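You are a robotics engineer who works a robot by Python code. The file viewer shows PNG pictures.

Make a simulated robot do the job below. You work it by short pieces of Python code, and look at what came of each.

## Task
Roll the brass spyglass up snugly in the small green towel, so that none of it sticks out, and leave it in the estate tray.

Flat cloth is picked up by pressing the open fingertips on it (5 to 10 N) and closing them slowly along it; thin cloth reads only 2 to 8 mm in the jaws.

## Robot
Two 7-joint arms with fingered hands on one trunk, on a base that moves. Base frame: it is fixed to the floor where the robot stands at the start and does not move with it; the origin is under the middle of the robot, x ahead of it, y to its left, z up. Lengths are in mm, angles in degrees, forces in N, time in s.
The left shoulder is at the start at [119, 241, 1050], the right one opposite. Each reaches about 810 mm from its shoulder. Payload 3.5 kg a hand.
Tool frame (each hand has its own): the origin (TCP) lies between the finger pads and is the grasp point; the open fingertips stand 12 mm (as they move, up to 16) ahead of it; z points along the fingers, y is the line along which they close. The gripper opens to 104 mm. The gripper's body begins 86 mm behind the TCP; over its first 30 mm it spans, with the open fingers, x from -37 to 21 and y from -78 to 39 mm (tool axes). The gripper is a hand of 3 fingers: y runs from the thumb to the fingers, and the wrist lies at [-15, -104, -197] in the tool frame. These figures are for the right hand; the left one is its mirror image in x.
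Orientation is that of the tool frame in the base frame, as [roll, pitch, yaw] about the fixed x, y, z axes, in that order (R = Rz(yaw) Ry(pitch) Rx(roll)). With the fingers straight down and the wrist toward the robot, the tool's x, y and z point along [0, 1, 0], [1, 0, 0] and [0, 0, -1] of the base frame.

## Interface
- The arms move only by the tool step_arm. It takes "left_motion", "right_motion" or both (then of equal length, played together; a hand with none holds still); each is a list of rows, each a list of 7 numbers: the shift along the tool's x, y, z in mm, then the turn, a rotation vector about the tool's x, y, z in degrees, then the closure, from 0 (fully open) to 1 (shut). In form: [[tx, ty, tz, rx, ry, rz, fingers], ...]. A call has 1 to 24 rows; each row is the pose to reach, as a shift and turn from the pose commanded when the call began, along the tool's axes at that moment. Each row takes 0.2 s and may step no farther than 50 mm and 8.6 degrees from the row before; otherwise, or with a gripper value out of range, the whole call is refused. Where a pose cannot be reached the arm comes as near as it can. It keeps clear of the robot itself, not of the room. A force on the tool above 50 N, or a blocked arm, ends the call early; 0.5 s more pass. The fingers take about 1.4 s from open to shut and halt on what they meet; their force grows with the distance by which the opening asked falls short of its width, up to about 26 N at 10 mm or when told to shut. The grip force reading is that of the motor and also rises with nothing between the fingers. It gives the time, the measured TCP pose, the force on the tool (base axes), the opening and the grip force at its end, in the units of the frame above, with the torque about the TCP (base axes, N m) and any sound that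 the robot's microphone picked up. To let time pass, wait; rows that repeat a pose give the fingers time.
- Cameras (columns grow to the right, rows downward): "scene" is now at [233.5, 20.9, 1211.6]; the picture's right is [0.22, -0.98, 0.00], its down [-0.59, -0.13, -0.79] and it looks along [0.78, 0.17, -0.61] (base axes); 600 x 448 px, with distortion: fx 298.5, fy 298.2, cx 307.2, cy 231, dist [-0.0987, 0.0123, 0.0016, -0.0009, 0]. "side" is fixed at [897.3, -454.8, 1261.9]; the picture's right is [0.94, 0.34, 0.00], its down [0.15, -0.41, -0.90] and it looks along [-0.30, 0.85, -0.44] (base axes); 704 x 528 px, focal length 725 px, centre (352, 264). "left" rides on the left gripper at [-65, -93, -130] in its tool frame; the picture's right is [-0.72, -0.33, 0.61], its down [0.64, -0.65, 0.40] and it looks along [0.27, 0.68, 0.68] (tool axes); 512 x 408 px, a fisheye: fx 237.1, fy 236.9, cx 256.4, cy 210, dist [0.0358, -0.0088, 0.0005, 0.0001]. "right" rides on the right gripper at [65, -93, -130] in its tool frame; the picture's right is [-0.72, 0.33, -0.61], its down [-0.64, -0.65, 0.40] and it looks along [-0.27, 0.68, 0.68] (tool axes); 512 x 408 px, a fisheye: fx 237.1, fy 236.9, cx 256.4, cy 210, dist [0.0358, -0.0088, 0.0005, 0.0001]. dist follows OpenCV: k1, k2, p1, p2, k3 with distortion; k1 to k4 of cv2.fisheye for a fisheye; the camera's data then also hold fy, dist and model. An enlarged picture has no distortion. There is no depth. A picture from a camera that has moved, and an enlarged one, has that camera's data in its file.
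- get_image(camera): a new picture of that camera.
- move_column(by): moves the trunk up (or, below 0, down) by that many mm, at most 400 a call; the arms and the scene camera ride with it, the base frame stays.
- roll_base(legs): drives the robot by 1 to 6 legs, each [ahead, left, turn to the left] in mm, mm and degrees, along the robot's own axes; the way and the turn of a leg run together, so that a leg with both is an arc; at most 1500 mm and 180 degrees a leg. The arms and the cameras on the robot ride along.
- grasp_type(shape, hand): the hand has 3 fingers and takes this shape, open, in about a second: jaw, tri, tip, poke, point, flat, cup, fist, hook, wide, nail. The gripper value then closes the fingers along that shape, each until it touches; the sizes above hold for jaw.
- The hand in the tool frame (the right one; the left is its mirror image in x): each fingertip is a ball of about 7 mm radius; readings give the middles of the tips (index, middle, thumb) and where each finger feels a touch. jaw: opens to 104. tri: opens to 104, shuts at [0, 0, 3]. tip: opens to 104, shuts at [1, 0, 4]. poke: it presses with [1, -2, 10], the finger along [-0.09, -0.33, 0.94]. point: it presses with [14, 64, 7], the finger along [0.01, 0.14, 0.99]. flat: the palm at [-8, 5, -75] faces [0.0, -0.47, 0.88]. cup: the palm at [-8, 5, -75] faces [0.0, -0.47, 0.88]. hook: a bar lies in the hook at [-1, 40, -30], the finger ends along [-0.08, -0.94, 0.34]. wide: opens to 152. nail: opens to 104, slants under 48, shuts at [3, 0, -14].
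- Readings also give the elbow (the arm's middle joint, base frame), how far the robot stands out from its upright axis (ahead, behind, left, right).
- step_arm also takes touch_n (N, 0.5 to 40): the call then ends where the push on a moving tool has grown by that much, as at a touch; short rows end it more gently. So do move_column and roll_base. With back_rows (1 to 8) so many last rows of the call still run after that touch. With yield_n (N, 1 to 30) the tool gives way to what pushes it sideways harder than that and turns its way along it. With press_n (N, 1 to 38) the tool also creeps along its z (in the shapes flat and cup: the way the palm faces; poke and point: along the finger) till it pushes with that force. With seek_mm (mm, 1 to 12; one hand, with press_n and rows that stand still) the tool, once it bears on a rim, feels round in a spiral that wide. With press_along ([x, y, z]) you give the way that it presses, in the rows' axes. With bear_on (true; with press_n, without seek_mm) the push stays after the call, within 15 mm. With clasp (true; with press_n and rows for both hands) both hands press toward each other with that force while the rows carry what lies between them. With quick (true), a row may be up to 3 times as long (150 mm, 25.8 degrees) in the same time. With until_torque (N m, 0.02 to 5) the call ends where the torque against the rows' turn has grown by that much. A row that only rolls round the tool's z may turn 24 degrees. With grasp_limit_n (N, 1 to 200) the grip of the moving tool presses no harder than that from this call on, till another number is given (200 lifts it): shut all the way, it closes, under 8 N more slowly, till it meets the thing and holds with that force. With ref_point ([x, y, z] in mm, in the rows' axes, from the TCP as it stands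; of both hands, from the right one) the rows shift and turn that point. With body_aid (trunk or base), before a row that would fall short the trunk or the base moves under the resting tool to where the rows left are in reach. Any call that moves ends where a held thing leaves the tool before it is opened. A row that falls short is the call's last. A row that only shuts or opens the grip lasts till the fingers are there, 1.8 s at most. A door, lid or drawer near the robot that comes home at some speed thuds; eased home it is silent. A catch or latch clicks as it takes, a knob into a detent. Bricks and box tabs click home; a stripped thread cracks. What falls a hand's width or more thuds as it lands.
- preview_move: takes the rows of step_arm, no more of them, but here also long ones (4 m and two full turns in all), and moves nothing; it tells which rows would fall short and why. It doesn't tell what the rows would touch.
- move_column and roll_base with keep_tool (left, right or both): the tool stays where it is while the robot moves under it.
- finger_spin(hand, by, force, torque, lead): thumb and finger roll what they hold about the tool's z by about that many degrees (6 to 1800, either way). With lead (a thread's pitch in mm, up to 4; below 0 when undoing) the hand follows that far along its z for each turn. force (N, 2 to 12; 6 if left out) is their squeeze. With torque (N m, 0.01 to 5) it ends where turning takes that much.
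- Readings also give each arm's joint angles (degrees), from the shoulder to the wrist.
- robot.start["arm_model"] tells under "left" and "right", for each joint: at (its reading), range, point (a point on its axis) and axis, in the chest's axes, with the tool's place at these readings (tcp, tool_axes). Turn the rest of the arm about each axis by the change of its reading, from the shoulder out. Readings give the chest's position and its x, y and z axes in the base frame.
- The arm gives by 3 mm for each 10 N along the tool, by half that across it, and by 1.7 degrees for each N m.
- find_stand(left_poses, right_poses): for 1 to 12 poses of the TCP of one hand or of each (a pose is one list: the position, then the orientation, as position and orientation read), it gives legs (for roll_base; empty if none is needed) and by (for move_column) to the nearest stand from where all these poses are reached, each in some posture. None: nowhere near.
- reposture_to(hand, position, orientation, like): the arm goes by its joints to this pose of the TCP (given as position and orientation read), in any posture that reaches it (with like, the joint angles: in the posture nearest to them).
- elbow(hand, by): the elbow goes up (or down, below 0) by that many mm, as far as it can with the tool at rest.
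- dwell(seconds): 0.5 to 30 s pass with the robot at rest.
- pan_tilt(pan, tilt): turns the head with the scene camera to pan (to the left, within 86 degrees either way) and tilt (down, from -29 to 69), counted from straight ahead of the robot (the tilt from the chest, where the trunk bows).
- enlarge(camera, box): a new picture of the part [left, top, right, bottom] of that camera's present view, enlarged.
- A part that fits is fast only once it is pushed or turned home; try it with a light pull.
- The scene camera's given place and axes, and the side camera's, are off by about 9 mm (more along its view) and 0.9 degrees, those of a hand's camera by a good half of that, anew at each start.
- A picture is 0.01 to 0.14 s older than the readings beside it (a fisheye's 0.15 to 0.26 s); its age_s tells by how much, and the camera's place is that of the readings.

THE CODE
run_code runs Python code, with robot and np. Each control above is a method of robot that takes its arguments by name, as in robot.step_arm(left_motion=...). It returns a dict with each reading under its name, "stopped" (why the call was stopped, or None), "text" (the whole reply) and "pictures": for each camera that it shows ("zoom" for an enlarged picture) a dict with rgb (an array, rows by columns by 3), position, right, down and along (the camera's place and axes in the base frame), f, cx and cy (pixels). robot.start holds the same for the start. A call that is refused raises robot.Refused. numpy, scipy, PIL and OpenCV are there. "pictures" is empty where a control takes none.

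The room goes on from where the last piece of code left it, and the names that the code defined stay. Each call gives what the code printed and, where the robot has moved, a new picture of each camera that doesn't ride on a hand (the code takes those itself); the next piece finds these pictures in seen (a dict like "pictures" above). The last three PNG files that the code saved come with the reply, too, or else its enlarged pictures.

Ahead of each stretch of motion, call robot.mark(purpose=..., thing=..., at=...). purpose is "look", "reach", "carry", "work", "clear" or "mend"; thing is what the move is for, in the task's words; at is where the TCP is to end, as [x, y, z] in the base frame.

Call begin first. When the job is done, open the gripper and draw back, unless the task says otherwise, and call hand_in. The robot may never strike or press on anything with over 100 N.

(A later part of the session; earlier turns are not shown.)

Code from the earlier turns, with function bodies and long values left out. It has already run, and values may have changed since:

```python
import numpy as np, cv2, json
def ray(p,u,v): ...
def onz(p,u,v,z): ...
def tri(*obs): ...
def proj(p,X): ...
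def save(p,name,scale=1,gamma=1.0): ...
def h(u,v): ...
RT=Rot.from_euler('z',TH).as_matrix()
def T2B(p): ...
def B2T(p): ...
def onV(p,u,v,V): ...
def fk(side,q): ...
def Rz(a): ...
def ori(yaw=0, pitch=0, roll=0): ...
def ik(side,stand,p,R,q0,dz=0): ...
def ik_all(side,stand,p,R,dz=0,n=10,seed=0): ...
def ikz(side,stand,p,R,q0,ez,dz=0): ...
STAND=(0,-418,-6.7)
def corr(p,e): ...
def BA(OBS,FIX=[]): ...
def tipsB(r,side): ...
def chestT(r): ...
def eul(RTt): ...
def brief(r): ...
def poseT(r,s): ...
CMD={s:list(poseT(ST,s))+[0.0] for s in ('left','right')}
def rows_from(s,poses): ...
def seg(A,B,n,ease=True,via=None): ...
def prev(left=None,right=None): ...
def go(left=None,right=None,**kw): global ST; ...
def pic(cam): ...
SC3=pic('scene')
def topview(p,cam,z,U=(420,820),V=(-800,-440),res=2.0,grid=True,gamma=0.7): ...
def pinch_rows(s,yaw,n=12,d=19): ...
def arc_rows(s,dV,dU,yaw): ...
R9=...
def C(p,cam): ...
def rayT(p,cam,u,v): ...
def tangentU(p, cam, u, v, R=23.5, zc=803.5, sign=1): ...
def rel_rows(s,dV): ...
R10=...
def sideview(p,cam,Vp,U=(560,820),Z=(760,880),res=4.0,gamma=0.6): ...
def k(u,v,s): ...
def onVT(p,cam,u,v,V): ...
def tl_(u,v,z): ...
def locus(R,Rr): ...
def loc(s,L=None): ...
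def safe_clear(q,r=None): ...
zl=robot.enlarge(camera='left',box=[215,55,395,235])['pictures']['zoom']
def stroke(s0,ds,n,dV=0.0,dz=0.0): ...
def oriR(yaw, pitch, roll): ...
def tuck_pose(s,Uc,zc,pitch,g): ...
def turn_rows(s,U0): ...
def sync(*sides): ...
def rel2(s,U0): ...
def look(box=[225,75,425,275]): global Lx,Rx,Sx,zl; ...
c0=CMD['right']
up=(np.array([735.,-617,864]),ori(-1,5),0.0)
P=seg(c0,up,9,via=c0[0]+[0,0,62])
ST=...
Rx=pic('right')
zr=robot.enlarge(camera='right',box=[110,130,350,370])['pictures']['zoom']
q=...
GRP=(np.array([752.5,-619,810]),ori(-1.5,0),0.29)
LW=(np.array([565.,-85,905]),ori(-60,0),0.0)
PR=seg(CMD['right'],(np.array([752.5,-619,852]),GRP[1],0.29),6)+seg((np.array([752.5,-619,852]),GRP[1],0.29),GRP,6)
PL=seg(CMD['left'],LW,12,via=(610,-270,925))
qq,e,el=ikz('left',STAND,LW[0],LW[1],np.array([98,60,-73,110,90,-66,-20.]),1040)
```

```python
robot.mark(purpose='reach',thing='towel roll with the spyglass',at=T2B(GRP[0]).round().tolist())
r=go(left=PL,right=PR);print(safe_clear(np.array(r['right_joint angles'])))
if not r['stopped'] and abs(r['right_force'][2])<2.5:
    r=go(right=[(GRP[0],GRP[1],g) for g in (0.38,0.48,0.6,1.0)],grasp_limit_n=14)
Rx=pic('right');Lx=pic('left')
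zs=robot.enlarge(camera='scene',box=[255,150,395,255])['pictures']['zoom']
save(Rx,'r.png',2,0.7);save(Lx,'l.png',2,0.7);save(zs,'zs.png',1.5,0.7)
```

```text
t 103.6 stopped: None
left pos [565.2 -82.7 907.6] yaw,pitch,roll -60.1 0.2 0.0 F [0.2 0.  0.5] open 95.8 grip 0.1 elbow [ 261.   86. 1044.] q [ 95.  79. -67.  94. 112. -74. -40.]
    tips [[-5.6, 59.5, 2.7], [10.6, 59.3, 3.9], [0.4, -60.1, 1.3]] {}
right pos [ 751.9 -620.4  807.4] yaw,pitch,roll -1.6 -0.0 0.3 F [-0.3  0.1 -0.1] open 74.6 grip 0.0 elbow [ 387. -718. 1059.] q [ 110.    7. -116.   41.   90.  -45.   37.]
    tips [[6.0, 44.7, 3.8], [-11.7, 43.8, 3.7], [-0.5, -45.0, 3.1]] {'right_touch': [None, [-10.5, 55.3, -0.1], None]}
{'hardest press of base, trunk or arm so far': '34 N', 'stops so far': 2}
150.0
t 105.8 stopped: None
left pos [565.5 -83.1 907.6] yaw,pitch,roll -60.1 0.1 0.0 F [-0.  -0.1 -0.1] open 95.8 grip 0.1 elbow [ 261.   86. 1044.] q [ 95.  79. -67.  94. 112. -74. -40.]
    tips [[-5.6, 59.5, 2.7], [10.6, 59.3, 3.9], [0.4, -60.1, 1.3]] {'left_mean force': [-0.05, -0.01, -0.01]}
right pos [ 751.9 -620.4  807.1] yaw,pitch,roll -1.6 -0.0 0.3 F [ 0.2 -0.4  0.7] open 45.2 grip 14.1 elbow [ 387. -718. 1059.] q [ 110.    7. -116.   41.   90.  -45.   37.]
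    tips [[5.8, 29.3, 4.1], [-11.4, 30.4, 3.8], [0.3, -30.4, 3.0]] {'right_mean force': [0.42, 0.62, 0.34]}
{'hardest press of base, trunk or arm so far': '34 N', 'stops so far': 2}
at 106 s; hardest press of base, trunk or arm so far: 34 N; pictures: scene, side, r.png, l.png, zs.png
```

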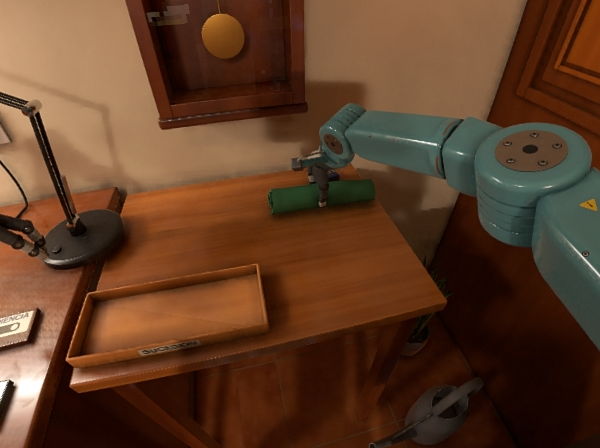

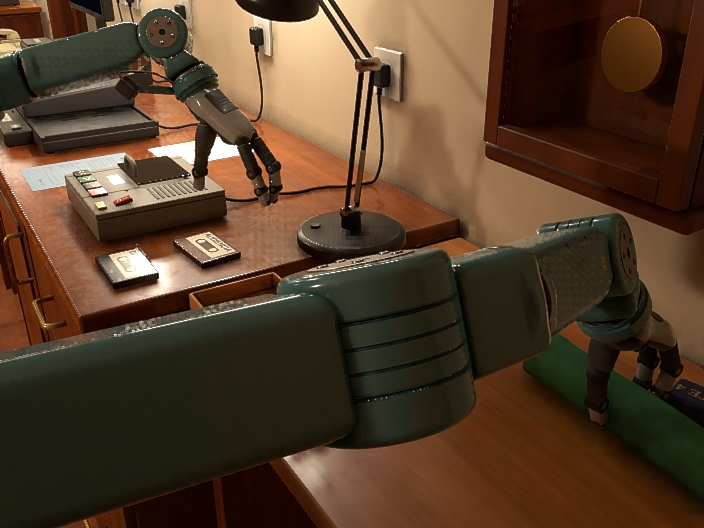

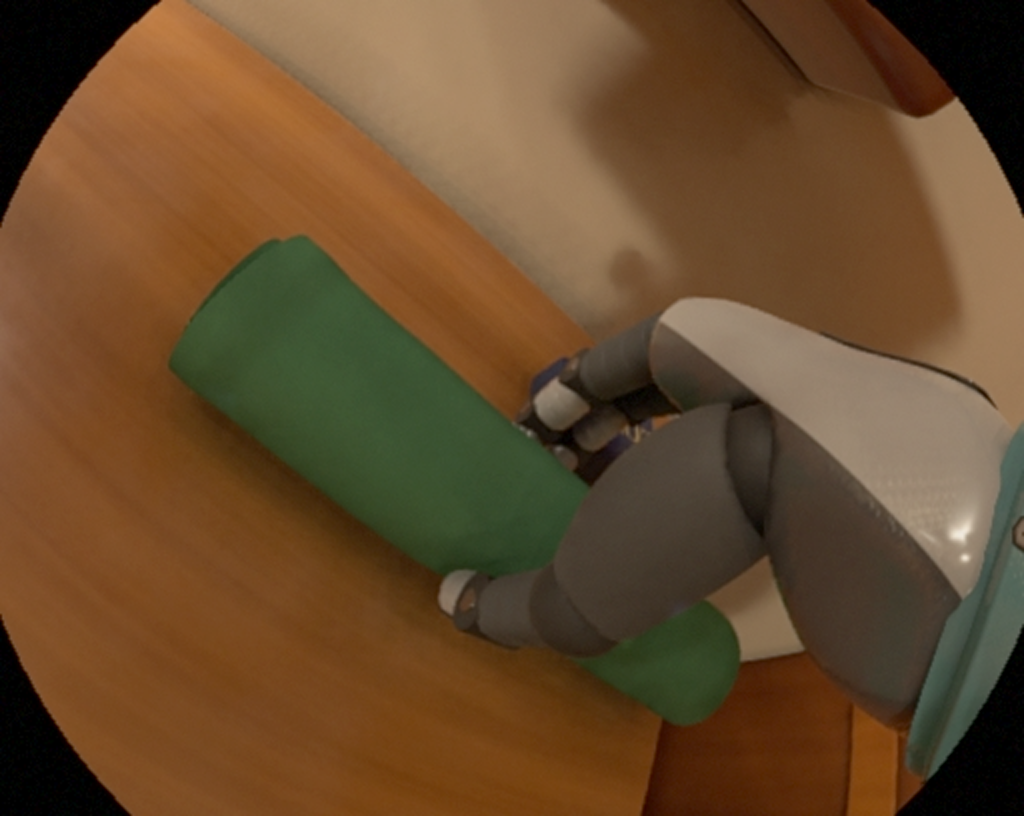

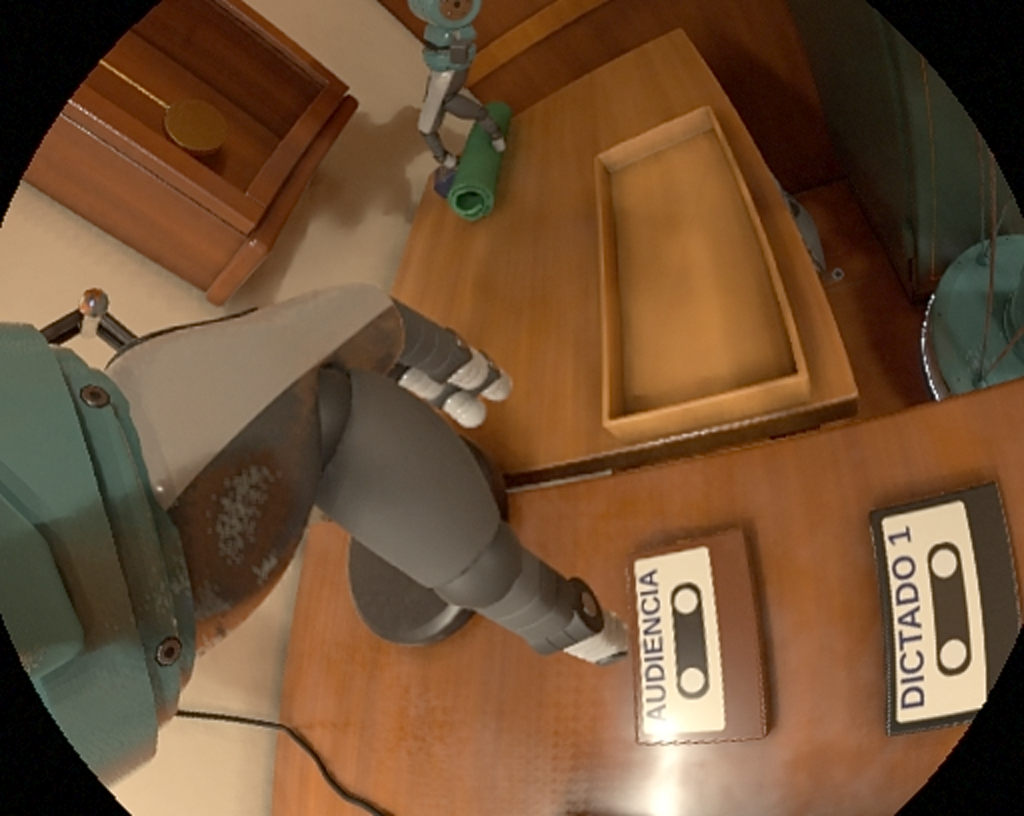

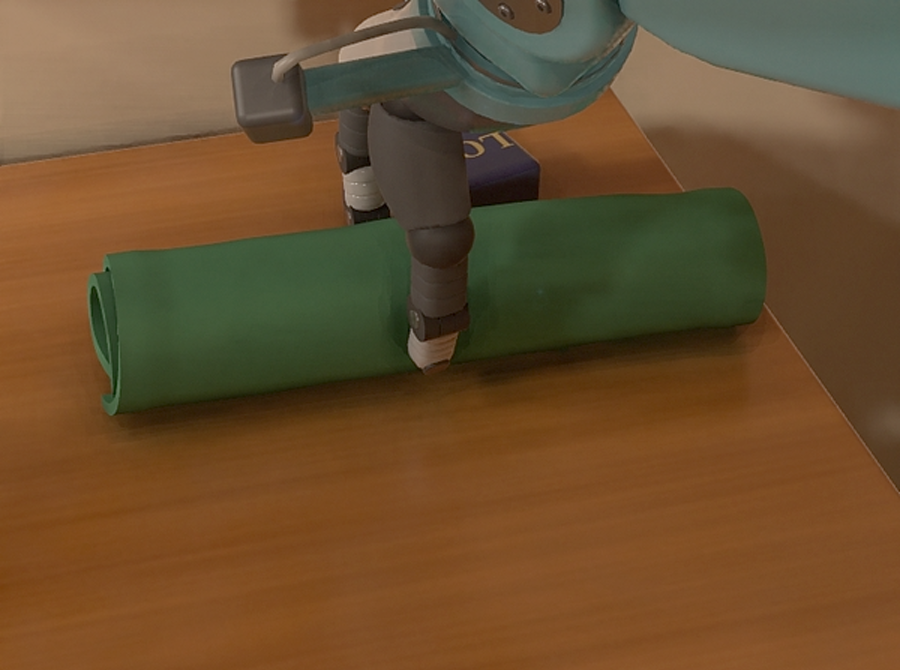

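```python
sync('right')
OV=(np.array([548.,-305,846]),ori(-1.0,28),1.0)
P=seg(CMD['right'],OV,18,via=[(748,-620,915),(565,-345,905)])
print([p[0].round() for p in P[:5]])
fin=seg(OV,(np.array([539.,-305,809]),OV[1],1.0),4)
if prev(right=P+fin):
    robot.mark(purpose='carry',thing='towel roll to the estate tray',at=T2B((539,-305,810)).round().tolist())
    r=go(right=P);print(safe_clear(np.array(r['right_joint angles'])))
    Rx=pic('right');Lx=pic('left')
    zl=robot.enlarge(camera='left',box=[255,30,455,230])['pictures']['zoom']
    zs=robot.enlarge(camera='scene',box=[55,215,295,395])['pictures']['zoom']
    save(Rx,'r.png',2,0.7);save(zl,'zl.png',1.8,0.7);save(zs,'zs.png',1.5,0.7)
```

```text
[array([ 751., -620.,  817.]), array([ 748., -616.,  828.]), array([ 744., -610.,  840.]), array([ 736., -599.,  852.]), array([ 725., -583.,  863.])]
every row is in reach
right fingertips at the last pose, as now bent (base frame): [[589.0, 251.0, 820.0], [603.0, 241.0, 821.0], [560.0, 207.0, 793.0]]
t 112.0 stopped: None
left pos [565.6 -82.9 907.8] yaw,pitch,roll -60.1 0.2 0.0 F [-0.2  0.2  0.1] open 95.8 grip 0.0 elbow [ 261.   86. 1044.] q [ 96.  79. -68.  94. 112. -74. -40.]
    tips [[-5.6, 59.5, 2.7], [10.6, 59.3, 3.9], [0.4, -60.1, 1.3]] {}
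right pos [ 545.7 -304.   847. ] yaw,pitch,roll -0.8 27.7 0.0 F [ 0.8 -0.3 -2.1] open 44.3 grip 14.3 elbow [ 380. -589. 1030.] q [ 104.  -17. -102.   89.   25.  -94.  105.]
    tips [[5.6, 29.7, 4.3], [-11.4, 30.4, 3.8], [0.3, -30.4, 3.0]] {}
{'hardest press of base, trunk or arm so far': '34 N', 'stops so far': 2}
153.0
at 112 s; hardest press of base, trunk or arm so far: 34 N; pictures: scene, side, r.png, zl.png, zs.png
```

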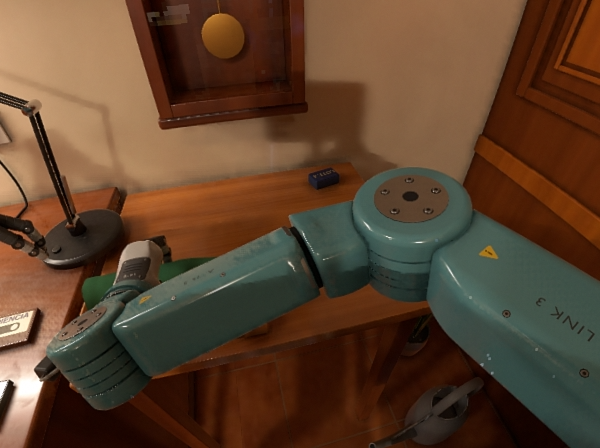

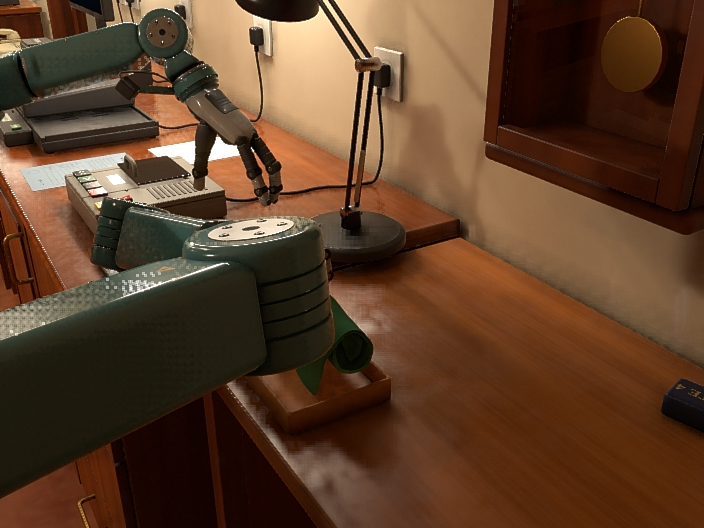

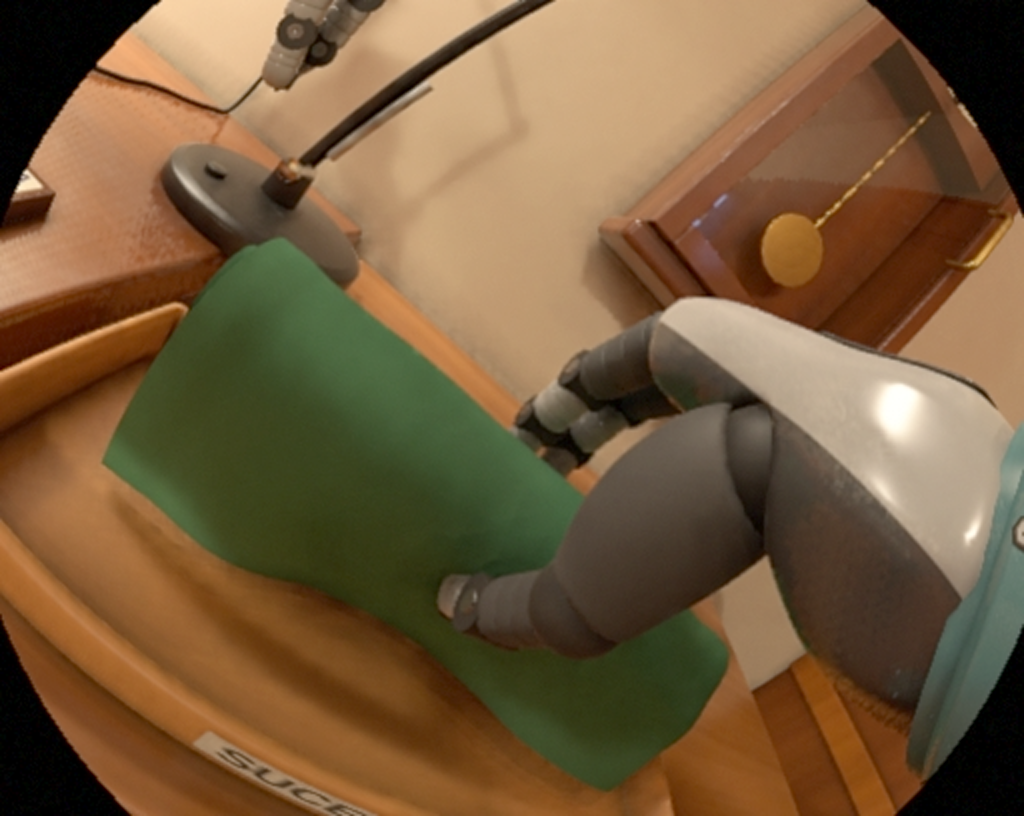

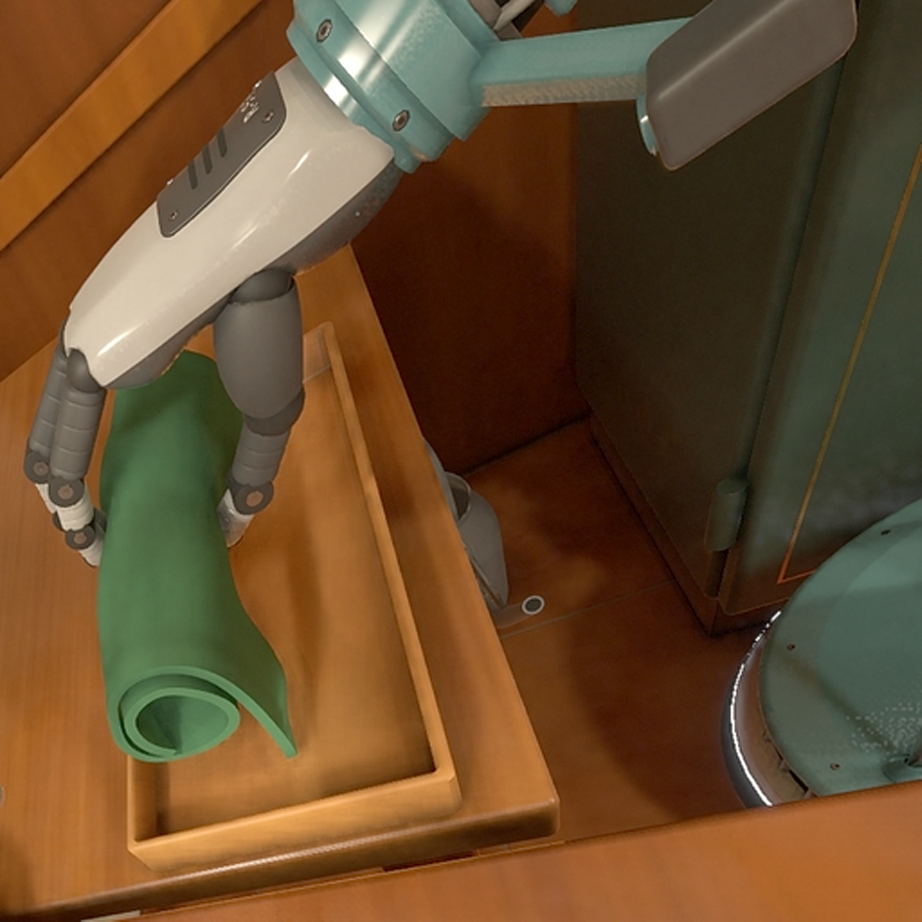

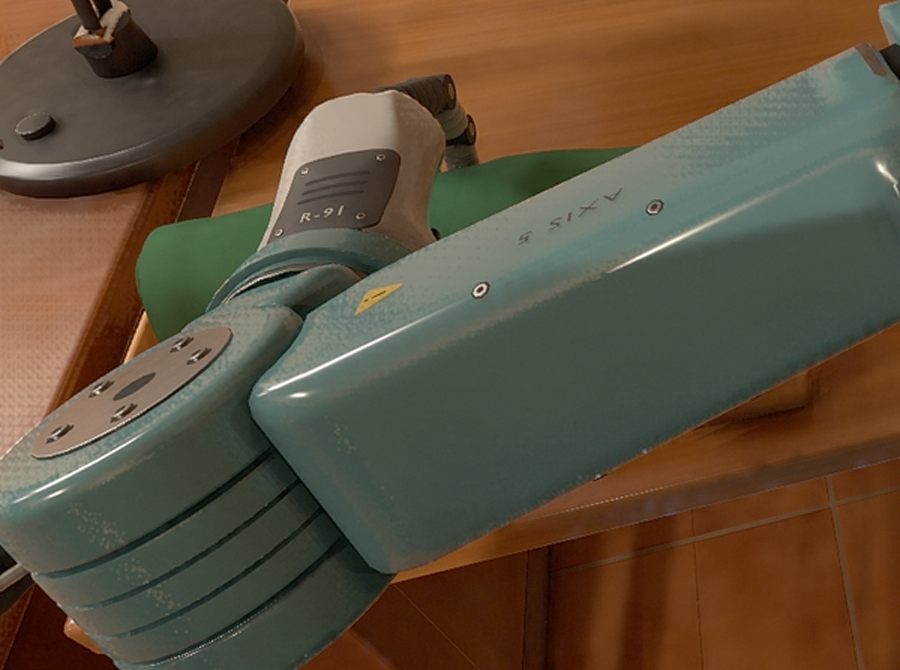

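```python
zd=robot.enlarge(camera='side',box=[280,290,400,410])['pictures']['zoom']
save(zd,'zd.png',1.4,0.55)
print('left corner',B2T(tri((C(Rx,'right'),*h(104,461)),(C(zl,'left'),*k(290,757,1.8)))[0]).round())
print('right corner',B2T(tri((C(Rx,'right'),*h(608,789)),(C(seen['side'],'side'),315,395))[0]).round())
save(np.vstack([sideview(zl,'left',-186,U=(430,630),Z=(770,890),res=4.5),sideview(zd,'side',-428,U=(430,630),Z=(770,890),res=4.5)]),'side.png')
for n,q in [('tray NL in',(443,770)),('tray FL in',(136,840)),('tray NR in',(323,330))]: print(n,B2T(onz(C(zl,'left'),*k(*q,1.8),803)).round())
print((tipsB(ST,'right')@RT).round(1))
```

```text
left corner [ 514. -194.  790.]
right corner [ 504. -426.  790.]
tray NL in [ 465. -162.  803.]
tray FL in [ 581. -165.  803.]
tray NR in [ 461. -452.  803.]
[[ 574.1 -298.8  857. ]
 [ 574.3 -315.8  857.8]
 [ 520.2 -303.3  830.2]]
at 116 s; hardest press of base, trunk or arm so far: 34 N; pictures: zd.png, side.png
```

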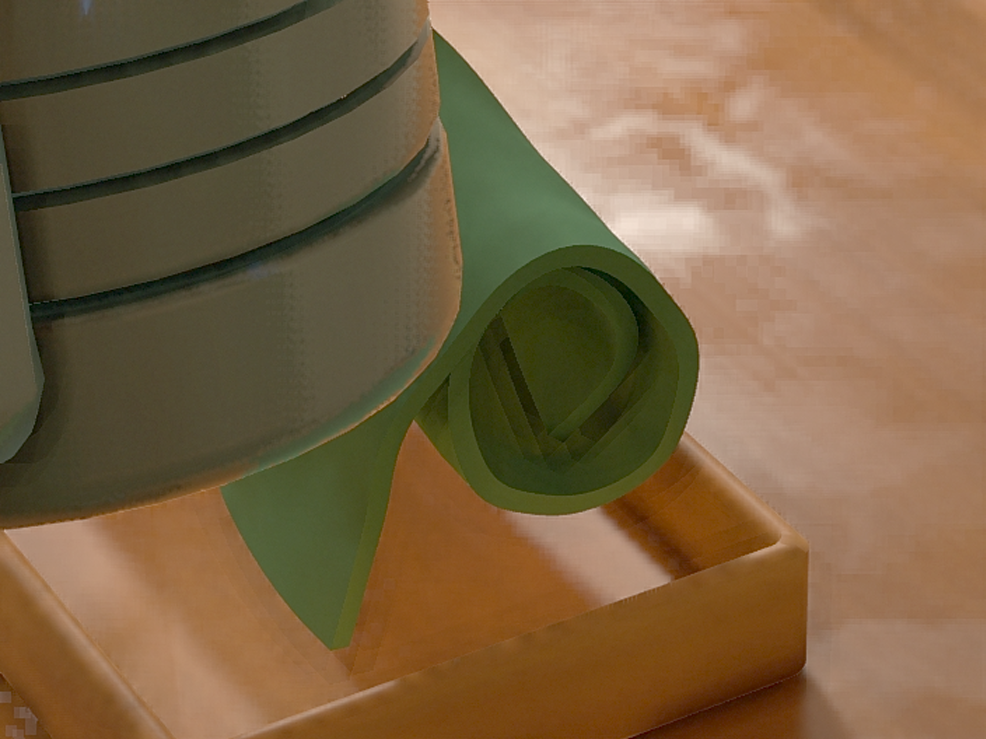

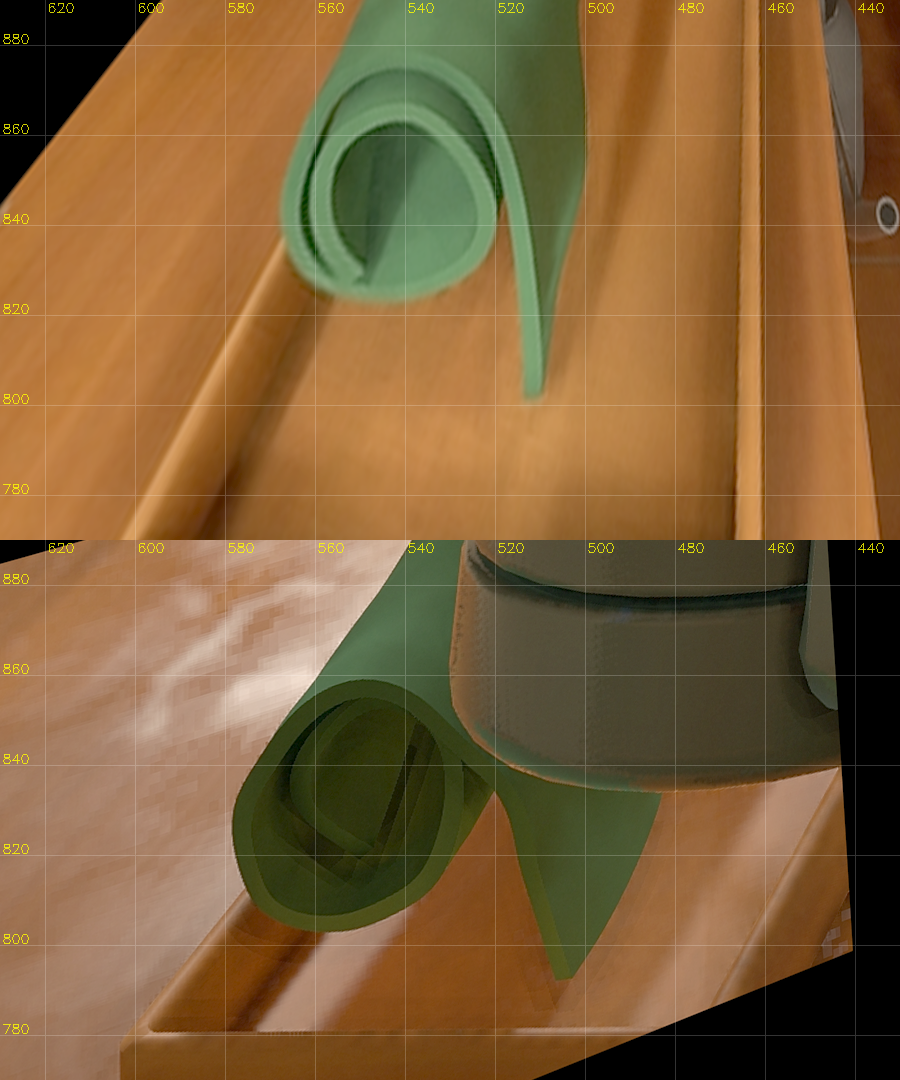

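```python
pT,RTool=poseT(ST,'right')
TH_=[]
for n,q,V,rad in [('tip',(233,527),-303,7),('IP',(254,497),-296,9),('MCP',(272,400),-303,11),('base',(260,300),-303,13)]:
    P_=onVT(zl,'left',*k(*q,1.8),V);print(n,P_.round(),(RTool.T@(P_-pT)).round());TH_.append((RTool.T@(P_-pT),rad))
for U0,pit in [(530,28),(525,28),(520,28),(520,20),(515,20)]:
    R=ori(-1,pit);c_=np.array([U0-1.5,-305,814.])
    pts=np.vstack([np.c_[np.linspace(c_+R@(a_[0]+[0,-6,0]),c_+R@(b_[0]+[0,-4,0]),10),np.linspace(a_[1],b_[1],10)] for a_,b_ in zip(TH_[:-1],TH_[1:])])
    d=np.hypot(np.maximum(0,np.abs(pts[:,0]-461)-2.5),np.maximum(0,pts[:,2]-803))-pts[:,3]
    print(U0,pit,'rim clearance when opened',d.min().round(1),'floor',(pts[:,2]-pts[:,3]).min().round(1))
```

```text
tip [ 516. -303.  827.] [  1. -36.   4.]
IP [ 502. -296.  841.] [  7. -42. -15.]
MCP [ 484. -303.  872.] [  0. -43. -50.]
base [ 477. -303.  906.] [  0. -33. -84.]
530 28 rim clearance when opened 5.9 floor 783.5
525 28 rim clearance when opened 1.6 floor 783.5
520 28 rim clearance when opened -2.5 floor 783.5
520 20 rim clearance when opened 1.2 floor 788.6
515 20 rim clearance when opened -1.6 floor 788.6
at 116 s; hardest press of base, trunk or arm so far: 34 N; pictures: none, as the robot has not moved
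```

```python
sync('right');R_=CMD['right'][1]
path=[(554,848.5),(563,848.5),(568,846),(568,841),(563,836),(556,830.5),(548,825),(540,820.5),(533,817.5),(528,816),(526,815)]
P=[(np.array([u,-302.5,z]),R_,1.0) for u,z in path]
if prev(right=P):
    robot.mark(purpose='carry',thing='towel roll into the estate tray',at=T2B((526,-302.5,811)).round().tolist())
    r=go(right=P)
    Rx=pic('right')
    zl=robot.enlarge(camera='left',box=[255,70,455,270])['pictures']['zoom']
    zd=robot.enlarge(camera='side',box=[260,310,400,450])['pictures']['zoom']
    save(Rx,'r.png',2,0.7);save(zl,'zl.png',1.8,0.7)
    save(np.vstack([sideview(zl,'left',-188,U=(430,630),Z=(760,870),res=4.5),sideview(zd,'side',-430,U=(430,630),Z=(760,870),res=4.5)]),'side.png')
```

```text
every row is in reach
right fingertips at the last pose, as now bent (base frame): [[581.0, 244.0, 825.0], [595.0, 234.0, 825.0], [552.0, 200.0, 798.0]]
t 122.7 stopped: None
left pos [565.6 -82.9 907.5] yaw,pitch,roll -60.1 0.1 0.0 F [0.  0.3 0.4] open 95.8 grip 0.1 elbow [ 261.   86. 1044.] q [ 96.  79. -68.  94. 112. -74. -40.]
    tips [[-5.6, 59.5, 2.7], [10.6, 59.3, 3.9], [0.4, -60.1, 1.3]] {}
right pos [ 528.3 -303.7  816.6] yaw,pitch,roll -0.8 27.7 0.0 F [-0.5 -0.2 -1. ] open 44.3 grip 13.8 elbow [ 360. -595.  945.] q [  85.  -16.  -94.   90.    5. -100.   93.]
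    tips [[5.6, 29.7, 4.3], [-11.4, 30.4, 3.8], [0.3, -30.4, 3.0]] {}
{'hardest press of base, trunk or arm so far': '34 N', 'stops so far': 2}
at 123 s; hardest press of base, trunk or arm so far: 34 N; pictures: scene, side, r.png, zl.png, side.png
```

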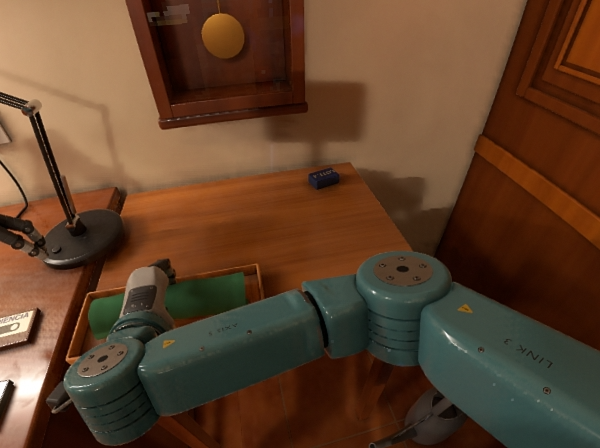

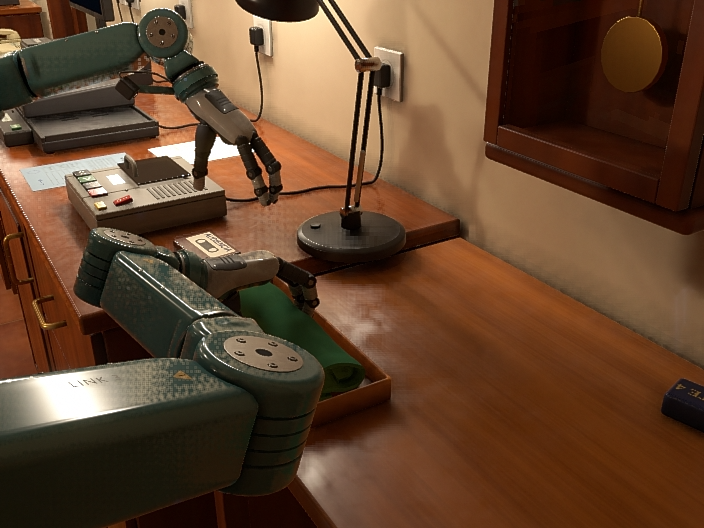

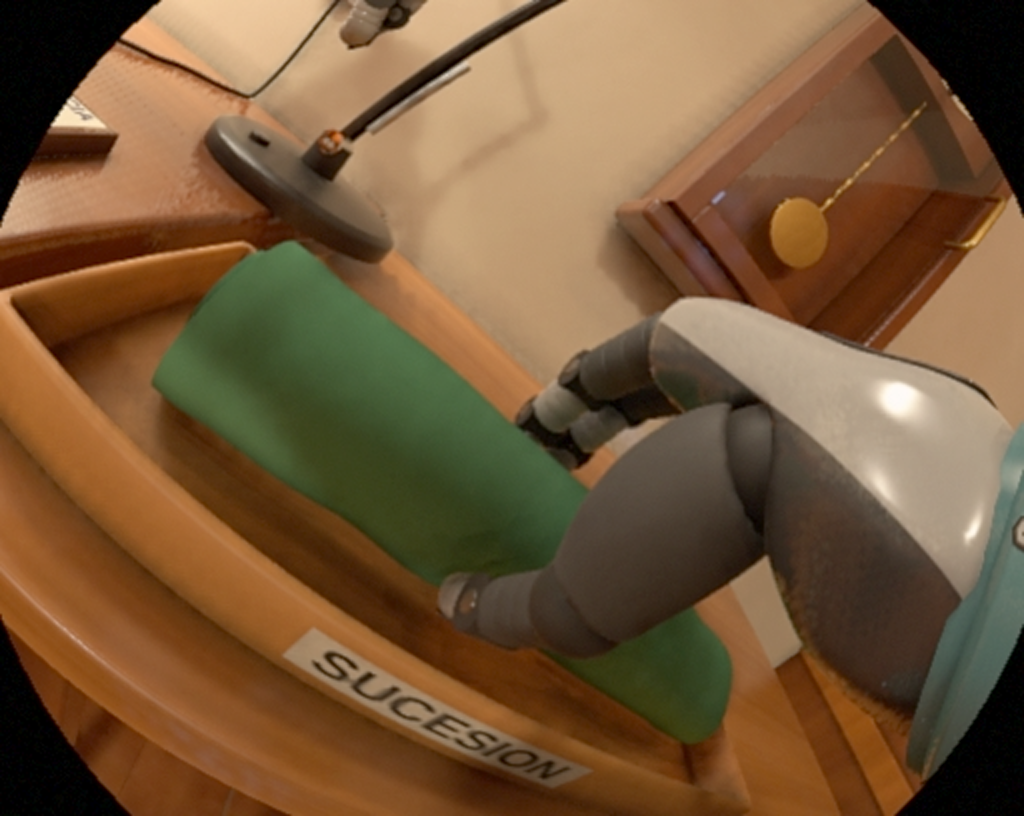

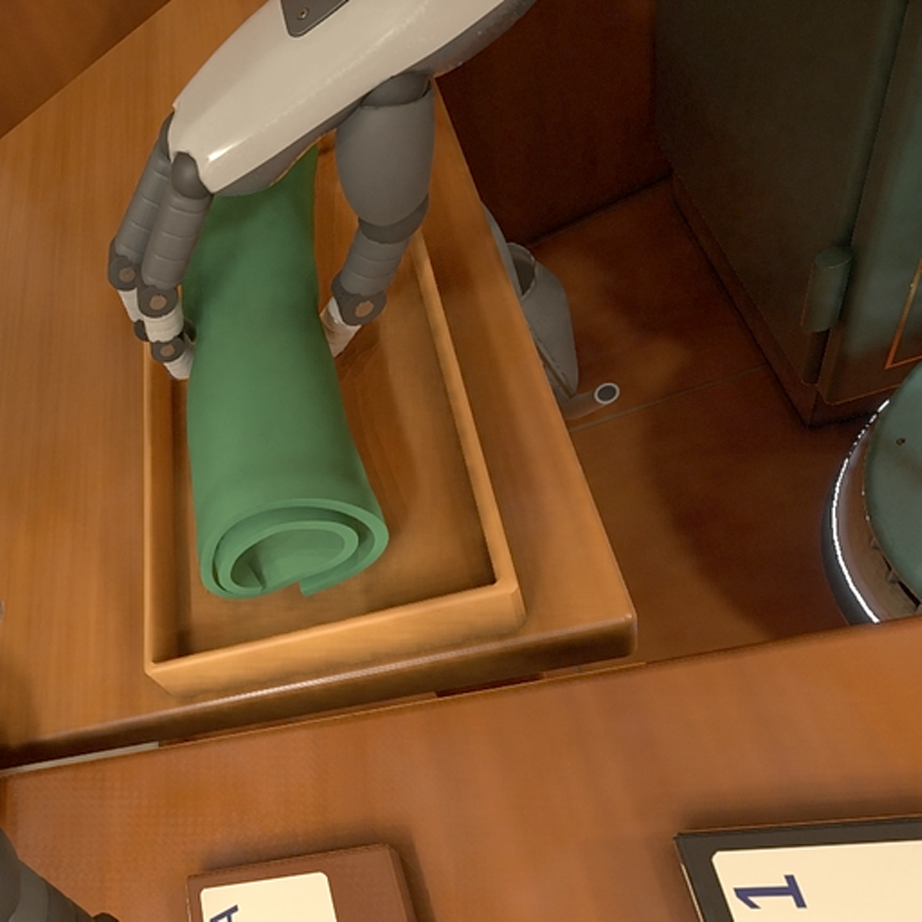

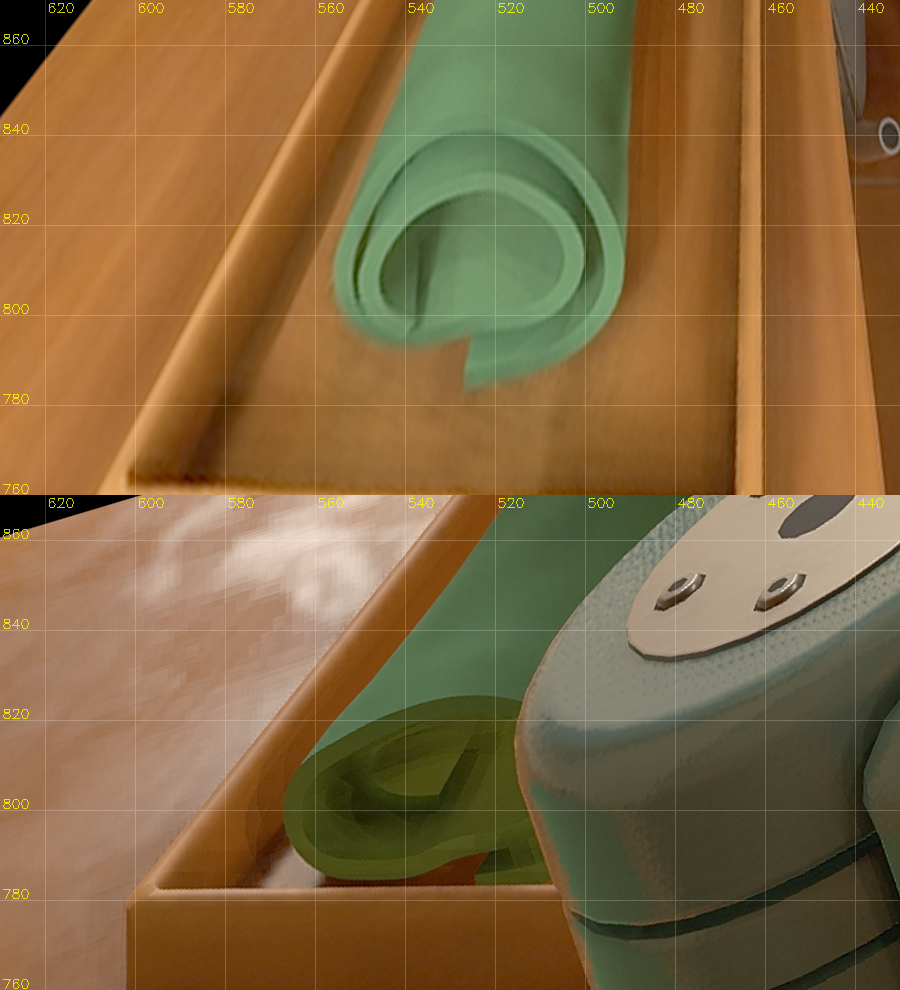

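```python
sync('right');c0=CMD['right']
P=[(c0[0]+[-0.5*d,0,-d],c0[1],1.0) for d in (1.5,3,4.5,6)]
r=go(right=P,touch_n=2.5)
print((tipsB(r,'right')@RT).round(1))
zl=robot.enlarge(camera='left',box=[275,110,435,270])['pictures']['zoom']
save(zl,'zl.png',1.8,0.7)
```

```text
t 126.2 stopped: stopped in row 3 (right hand): the force on the tool changed by as much as was asked; the commanded pose now lies on the row's line, as far along as the tool got
left pos [565.4 -83.2 907.4] yaw,pitch,roll -60.1 0.1 0.0 F [0.1 0.6 0.2] open 95.8 grip 0.0 elbow [ 261.   84. 1043.] q [ 96.  79. -67.  94. 112. -74. -40.]
    tips [[-5.6, 59.5, 2.7], [10.6, 59.3, 3.9], [0.4, -60.1, 1.3]] {}
right pos [ 527.  -302.6  814.4] yaw,pitch,roll -0.9 27.7 0.0 F [ 0.2 -0.4 -0.5] open 44.3 grip 13.6 elbow [ 357. -595.  932.] q [  82.  -16.  -92.   90.    2. -100.   90.]
    tips [[5.6, 29.7, 4.3], [-11.4, 30.4, 3.8], [0.3, -30.4, 3.0]] {}
{'hardest press of base, trunk or arm so far': '34 N', 'stops so far': 2, 'stopped in row 3 (right hand)': "the force on the tool changed by as much as was asked; the commanded pose now lies on the row's line, as far along as the tool got"}
[[ 555.4 -297.4  824.4]
 [ 555.5 -314.5  825.2]
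 [ 501.5 -301.9  797.6]]
at 126 s; hardest press of base, trunk or arm so far: 34 N; pictures: scene, side, zl.png
```

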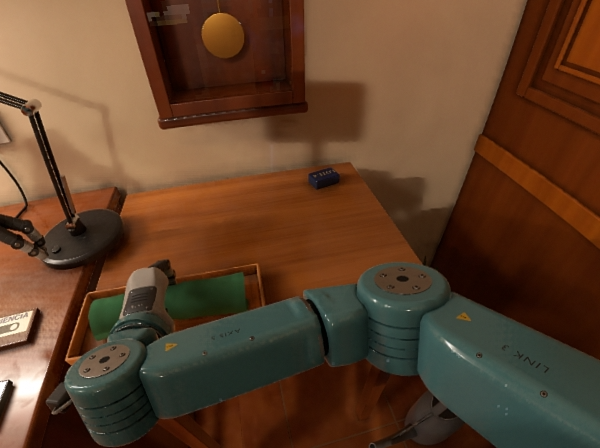

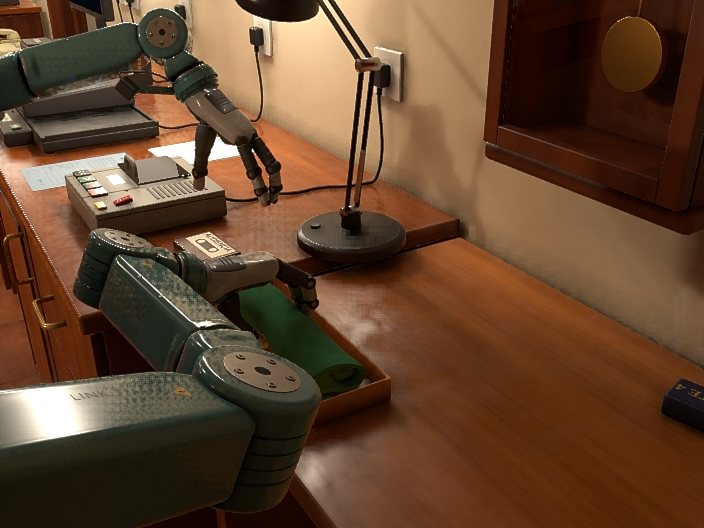

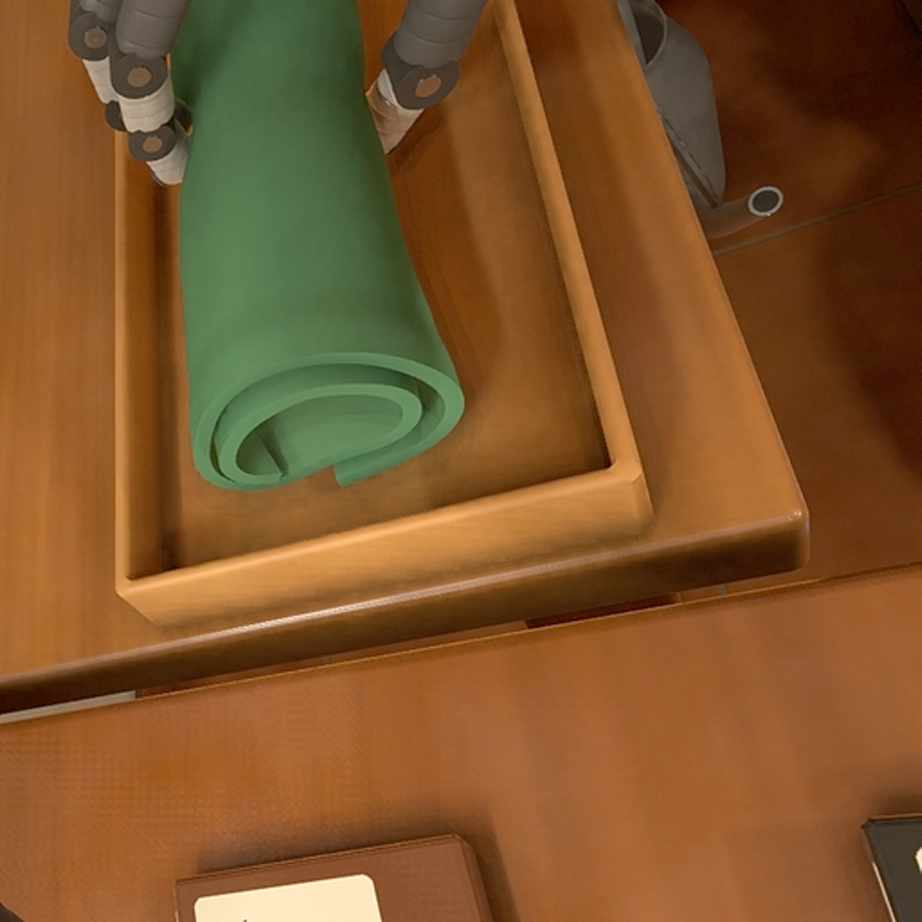

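```python
sync('right')
rel=[(528,815,27,0.50),(528,816,24,0.44),(527,818,19,0.38),(525,822,13,0.32),(524,831,8,0.27),(524,846,5,0.22),(525,866,5,0.15)]
P=[(np.array([u,-302.6,z]),ori(-0.9,pit),g) for u,z,pit,g in rel]
for p,R,g in P:
    o=(104*(1-g)-44.3)/2
    pts=np.vstack([np.c_[np.linspace(p+R@(a_[0]+[0,-o,0]),p+R@(b_[0]+[0,-o*0.8,0]),10),np.linspace(a_[1],b_[1],10)] for a_,b_ in zip(TH_[:-1],TH_[1:])])
    d=np.hypot(np.maximum(0,np.abs(pts[:,0]-461)-2.5),np.maximum(0,pts[:,2]-803))-pts[:,3]
    print(d.min().round(1),(pts[:,2]-pts[:,3]).min().round(1),end=' | ')
END=(np.array([590.,-525,945]),ori(0,5),0.0)
P+=seg(P[-1],END,10,via=(530,-320,945))
qq,e,el=ikz('right',STAND,END[0],END[1],np.array([100,20,-90,100,50,-80,70.]),1040);print(qq.round(),el.round(),safe_clear(qq))
if prev(right=P):
    robot.mark(purpose='clear',thing='towel roll in the estate tray',at=T2B(END[0]).round().tolist())
    r=go(right=P);print(safe_clear(np.array(r['right_joint angles'])))
    zl=robot.enlarge(camera='left',box=[265,50,465,250])['pictures']['zoom']
    zs=robot.enlarge(camera='scene',box=[55,230,285,395])['pictures']['zoom']
    Rx=pic('right')
    save(zl,'zl.png',1.8,0.7);save(zs,'zs.png',1.6,0.7);save(Rx,'r.png',2,0.7)
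```

```text
8.3 786.1 | 6.8 787.6 | 6.8 792.0 | 7.8 799.8 | 12.3 812.5 | 27.7 830.0 | 46.8 849.7 | [102.  21. -70. 102.  50. -94.  65.] [ 369. -785. 1040.] 135.0
every row is in reach
right fingertips at the last pose, as now bent (base frame): [[794.0, 154.0, 943.0], [808.0, 145.0, 944.0], [762.0, 105.0, 939.0]]
t 132.2 stopped: None
left pos [565.6 -83.  907.1] yaw,pitch,roll -60.1 0.2 0.0 F [ 1.  -0.4  0.1] open 95.8 grip 0.0 elbow [ 263.   84. 1046.] q [ 96.  79. -68.  94. 112. -73. -40.]
    tips [[-5.6, 59.5, 2.7], [10.6, 59.3, 3.9], [0.4, -60.1, 1.3]] {}
right pos [ 590.4 -525.7  945.1] yaw,pitch,roll -0.2 5.4 0.0 F [ 0.6 -0.1 -0.2] open 99.0 grip 0.0 elbow [ 357. -796. 1098.] q [115.  23. -85. 102.  59. -84.  73.]
    tips [[5.9, 57.8, 3.4], [-11.1, 58.0, 3.2], [-0.3, -58.9, 1.4]] {}
{'hardest press of base, trunk or arm so far': '34 N', 'stops so far': 2}
152.0
at 132 s; hardest press of base, trunk or arm so far: 34 N; pictures: scene, side, zl.png, zs.png, r.png
```

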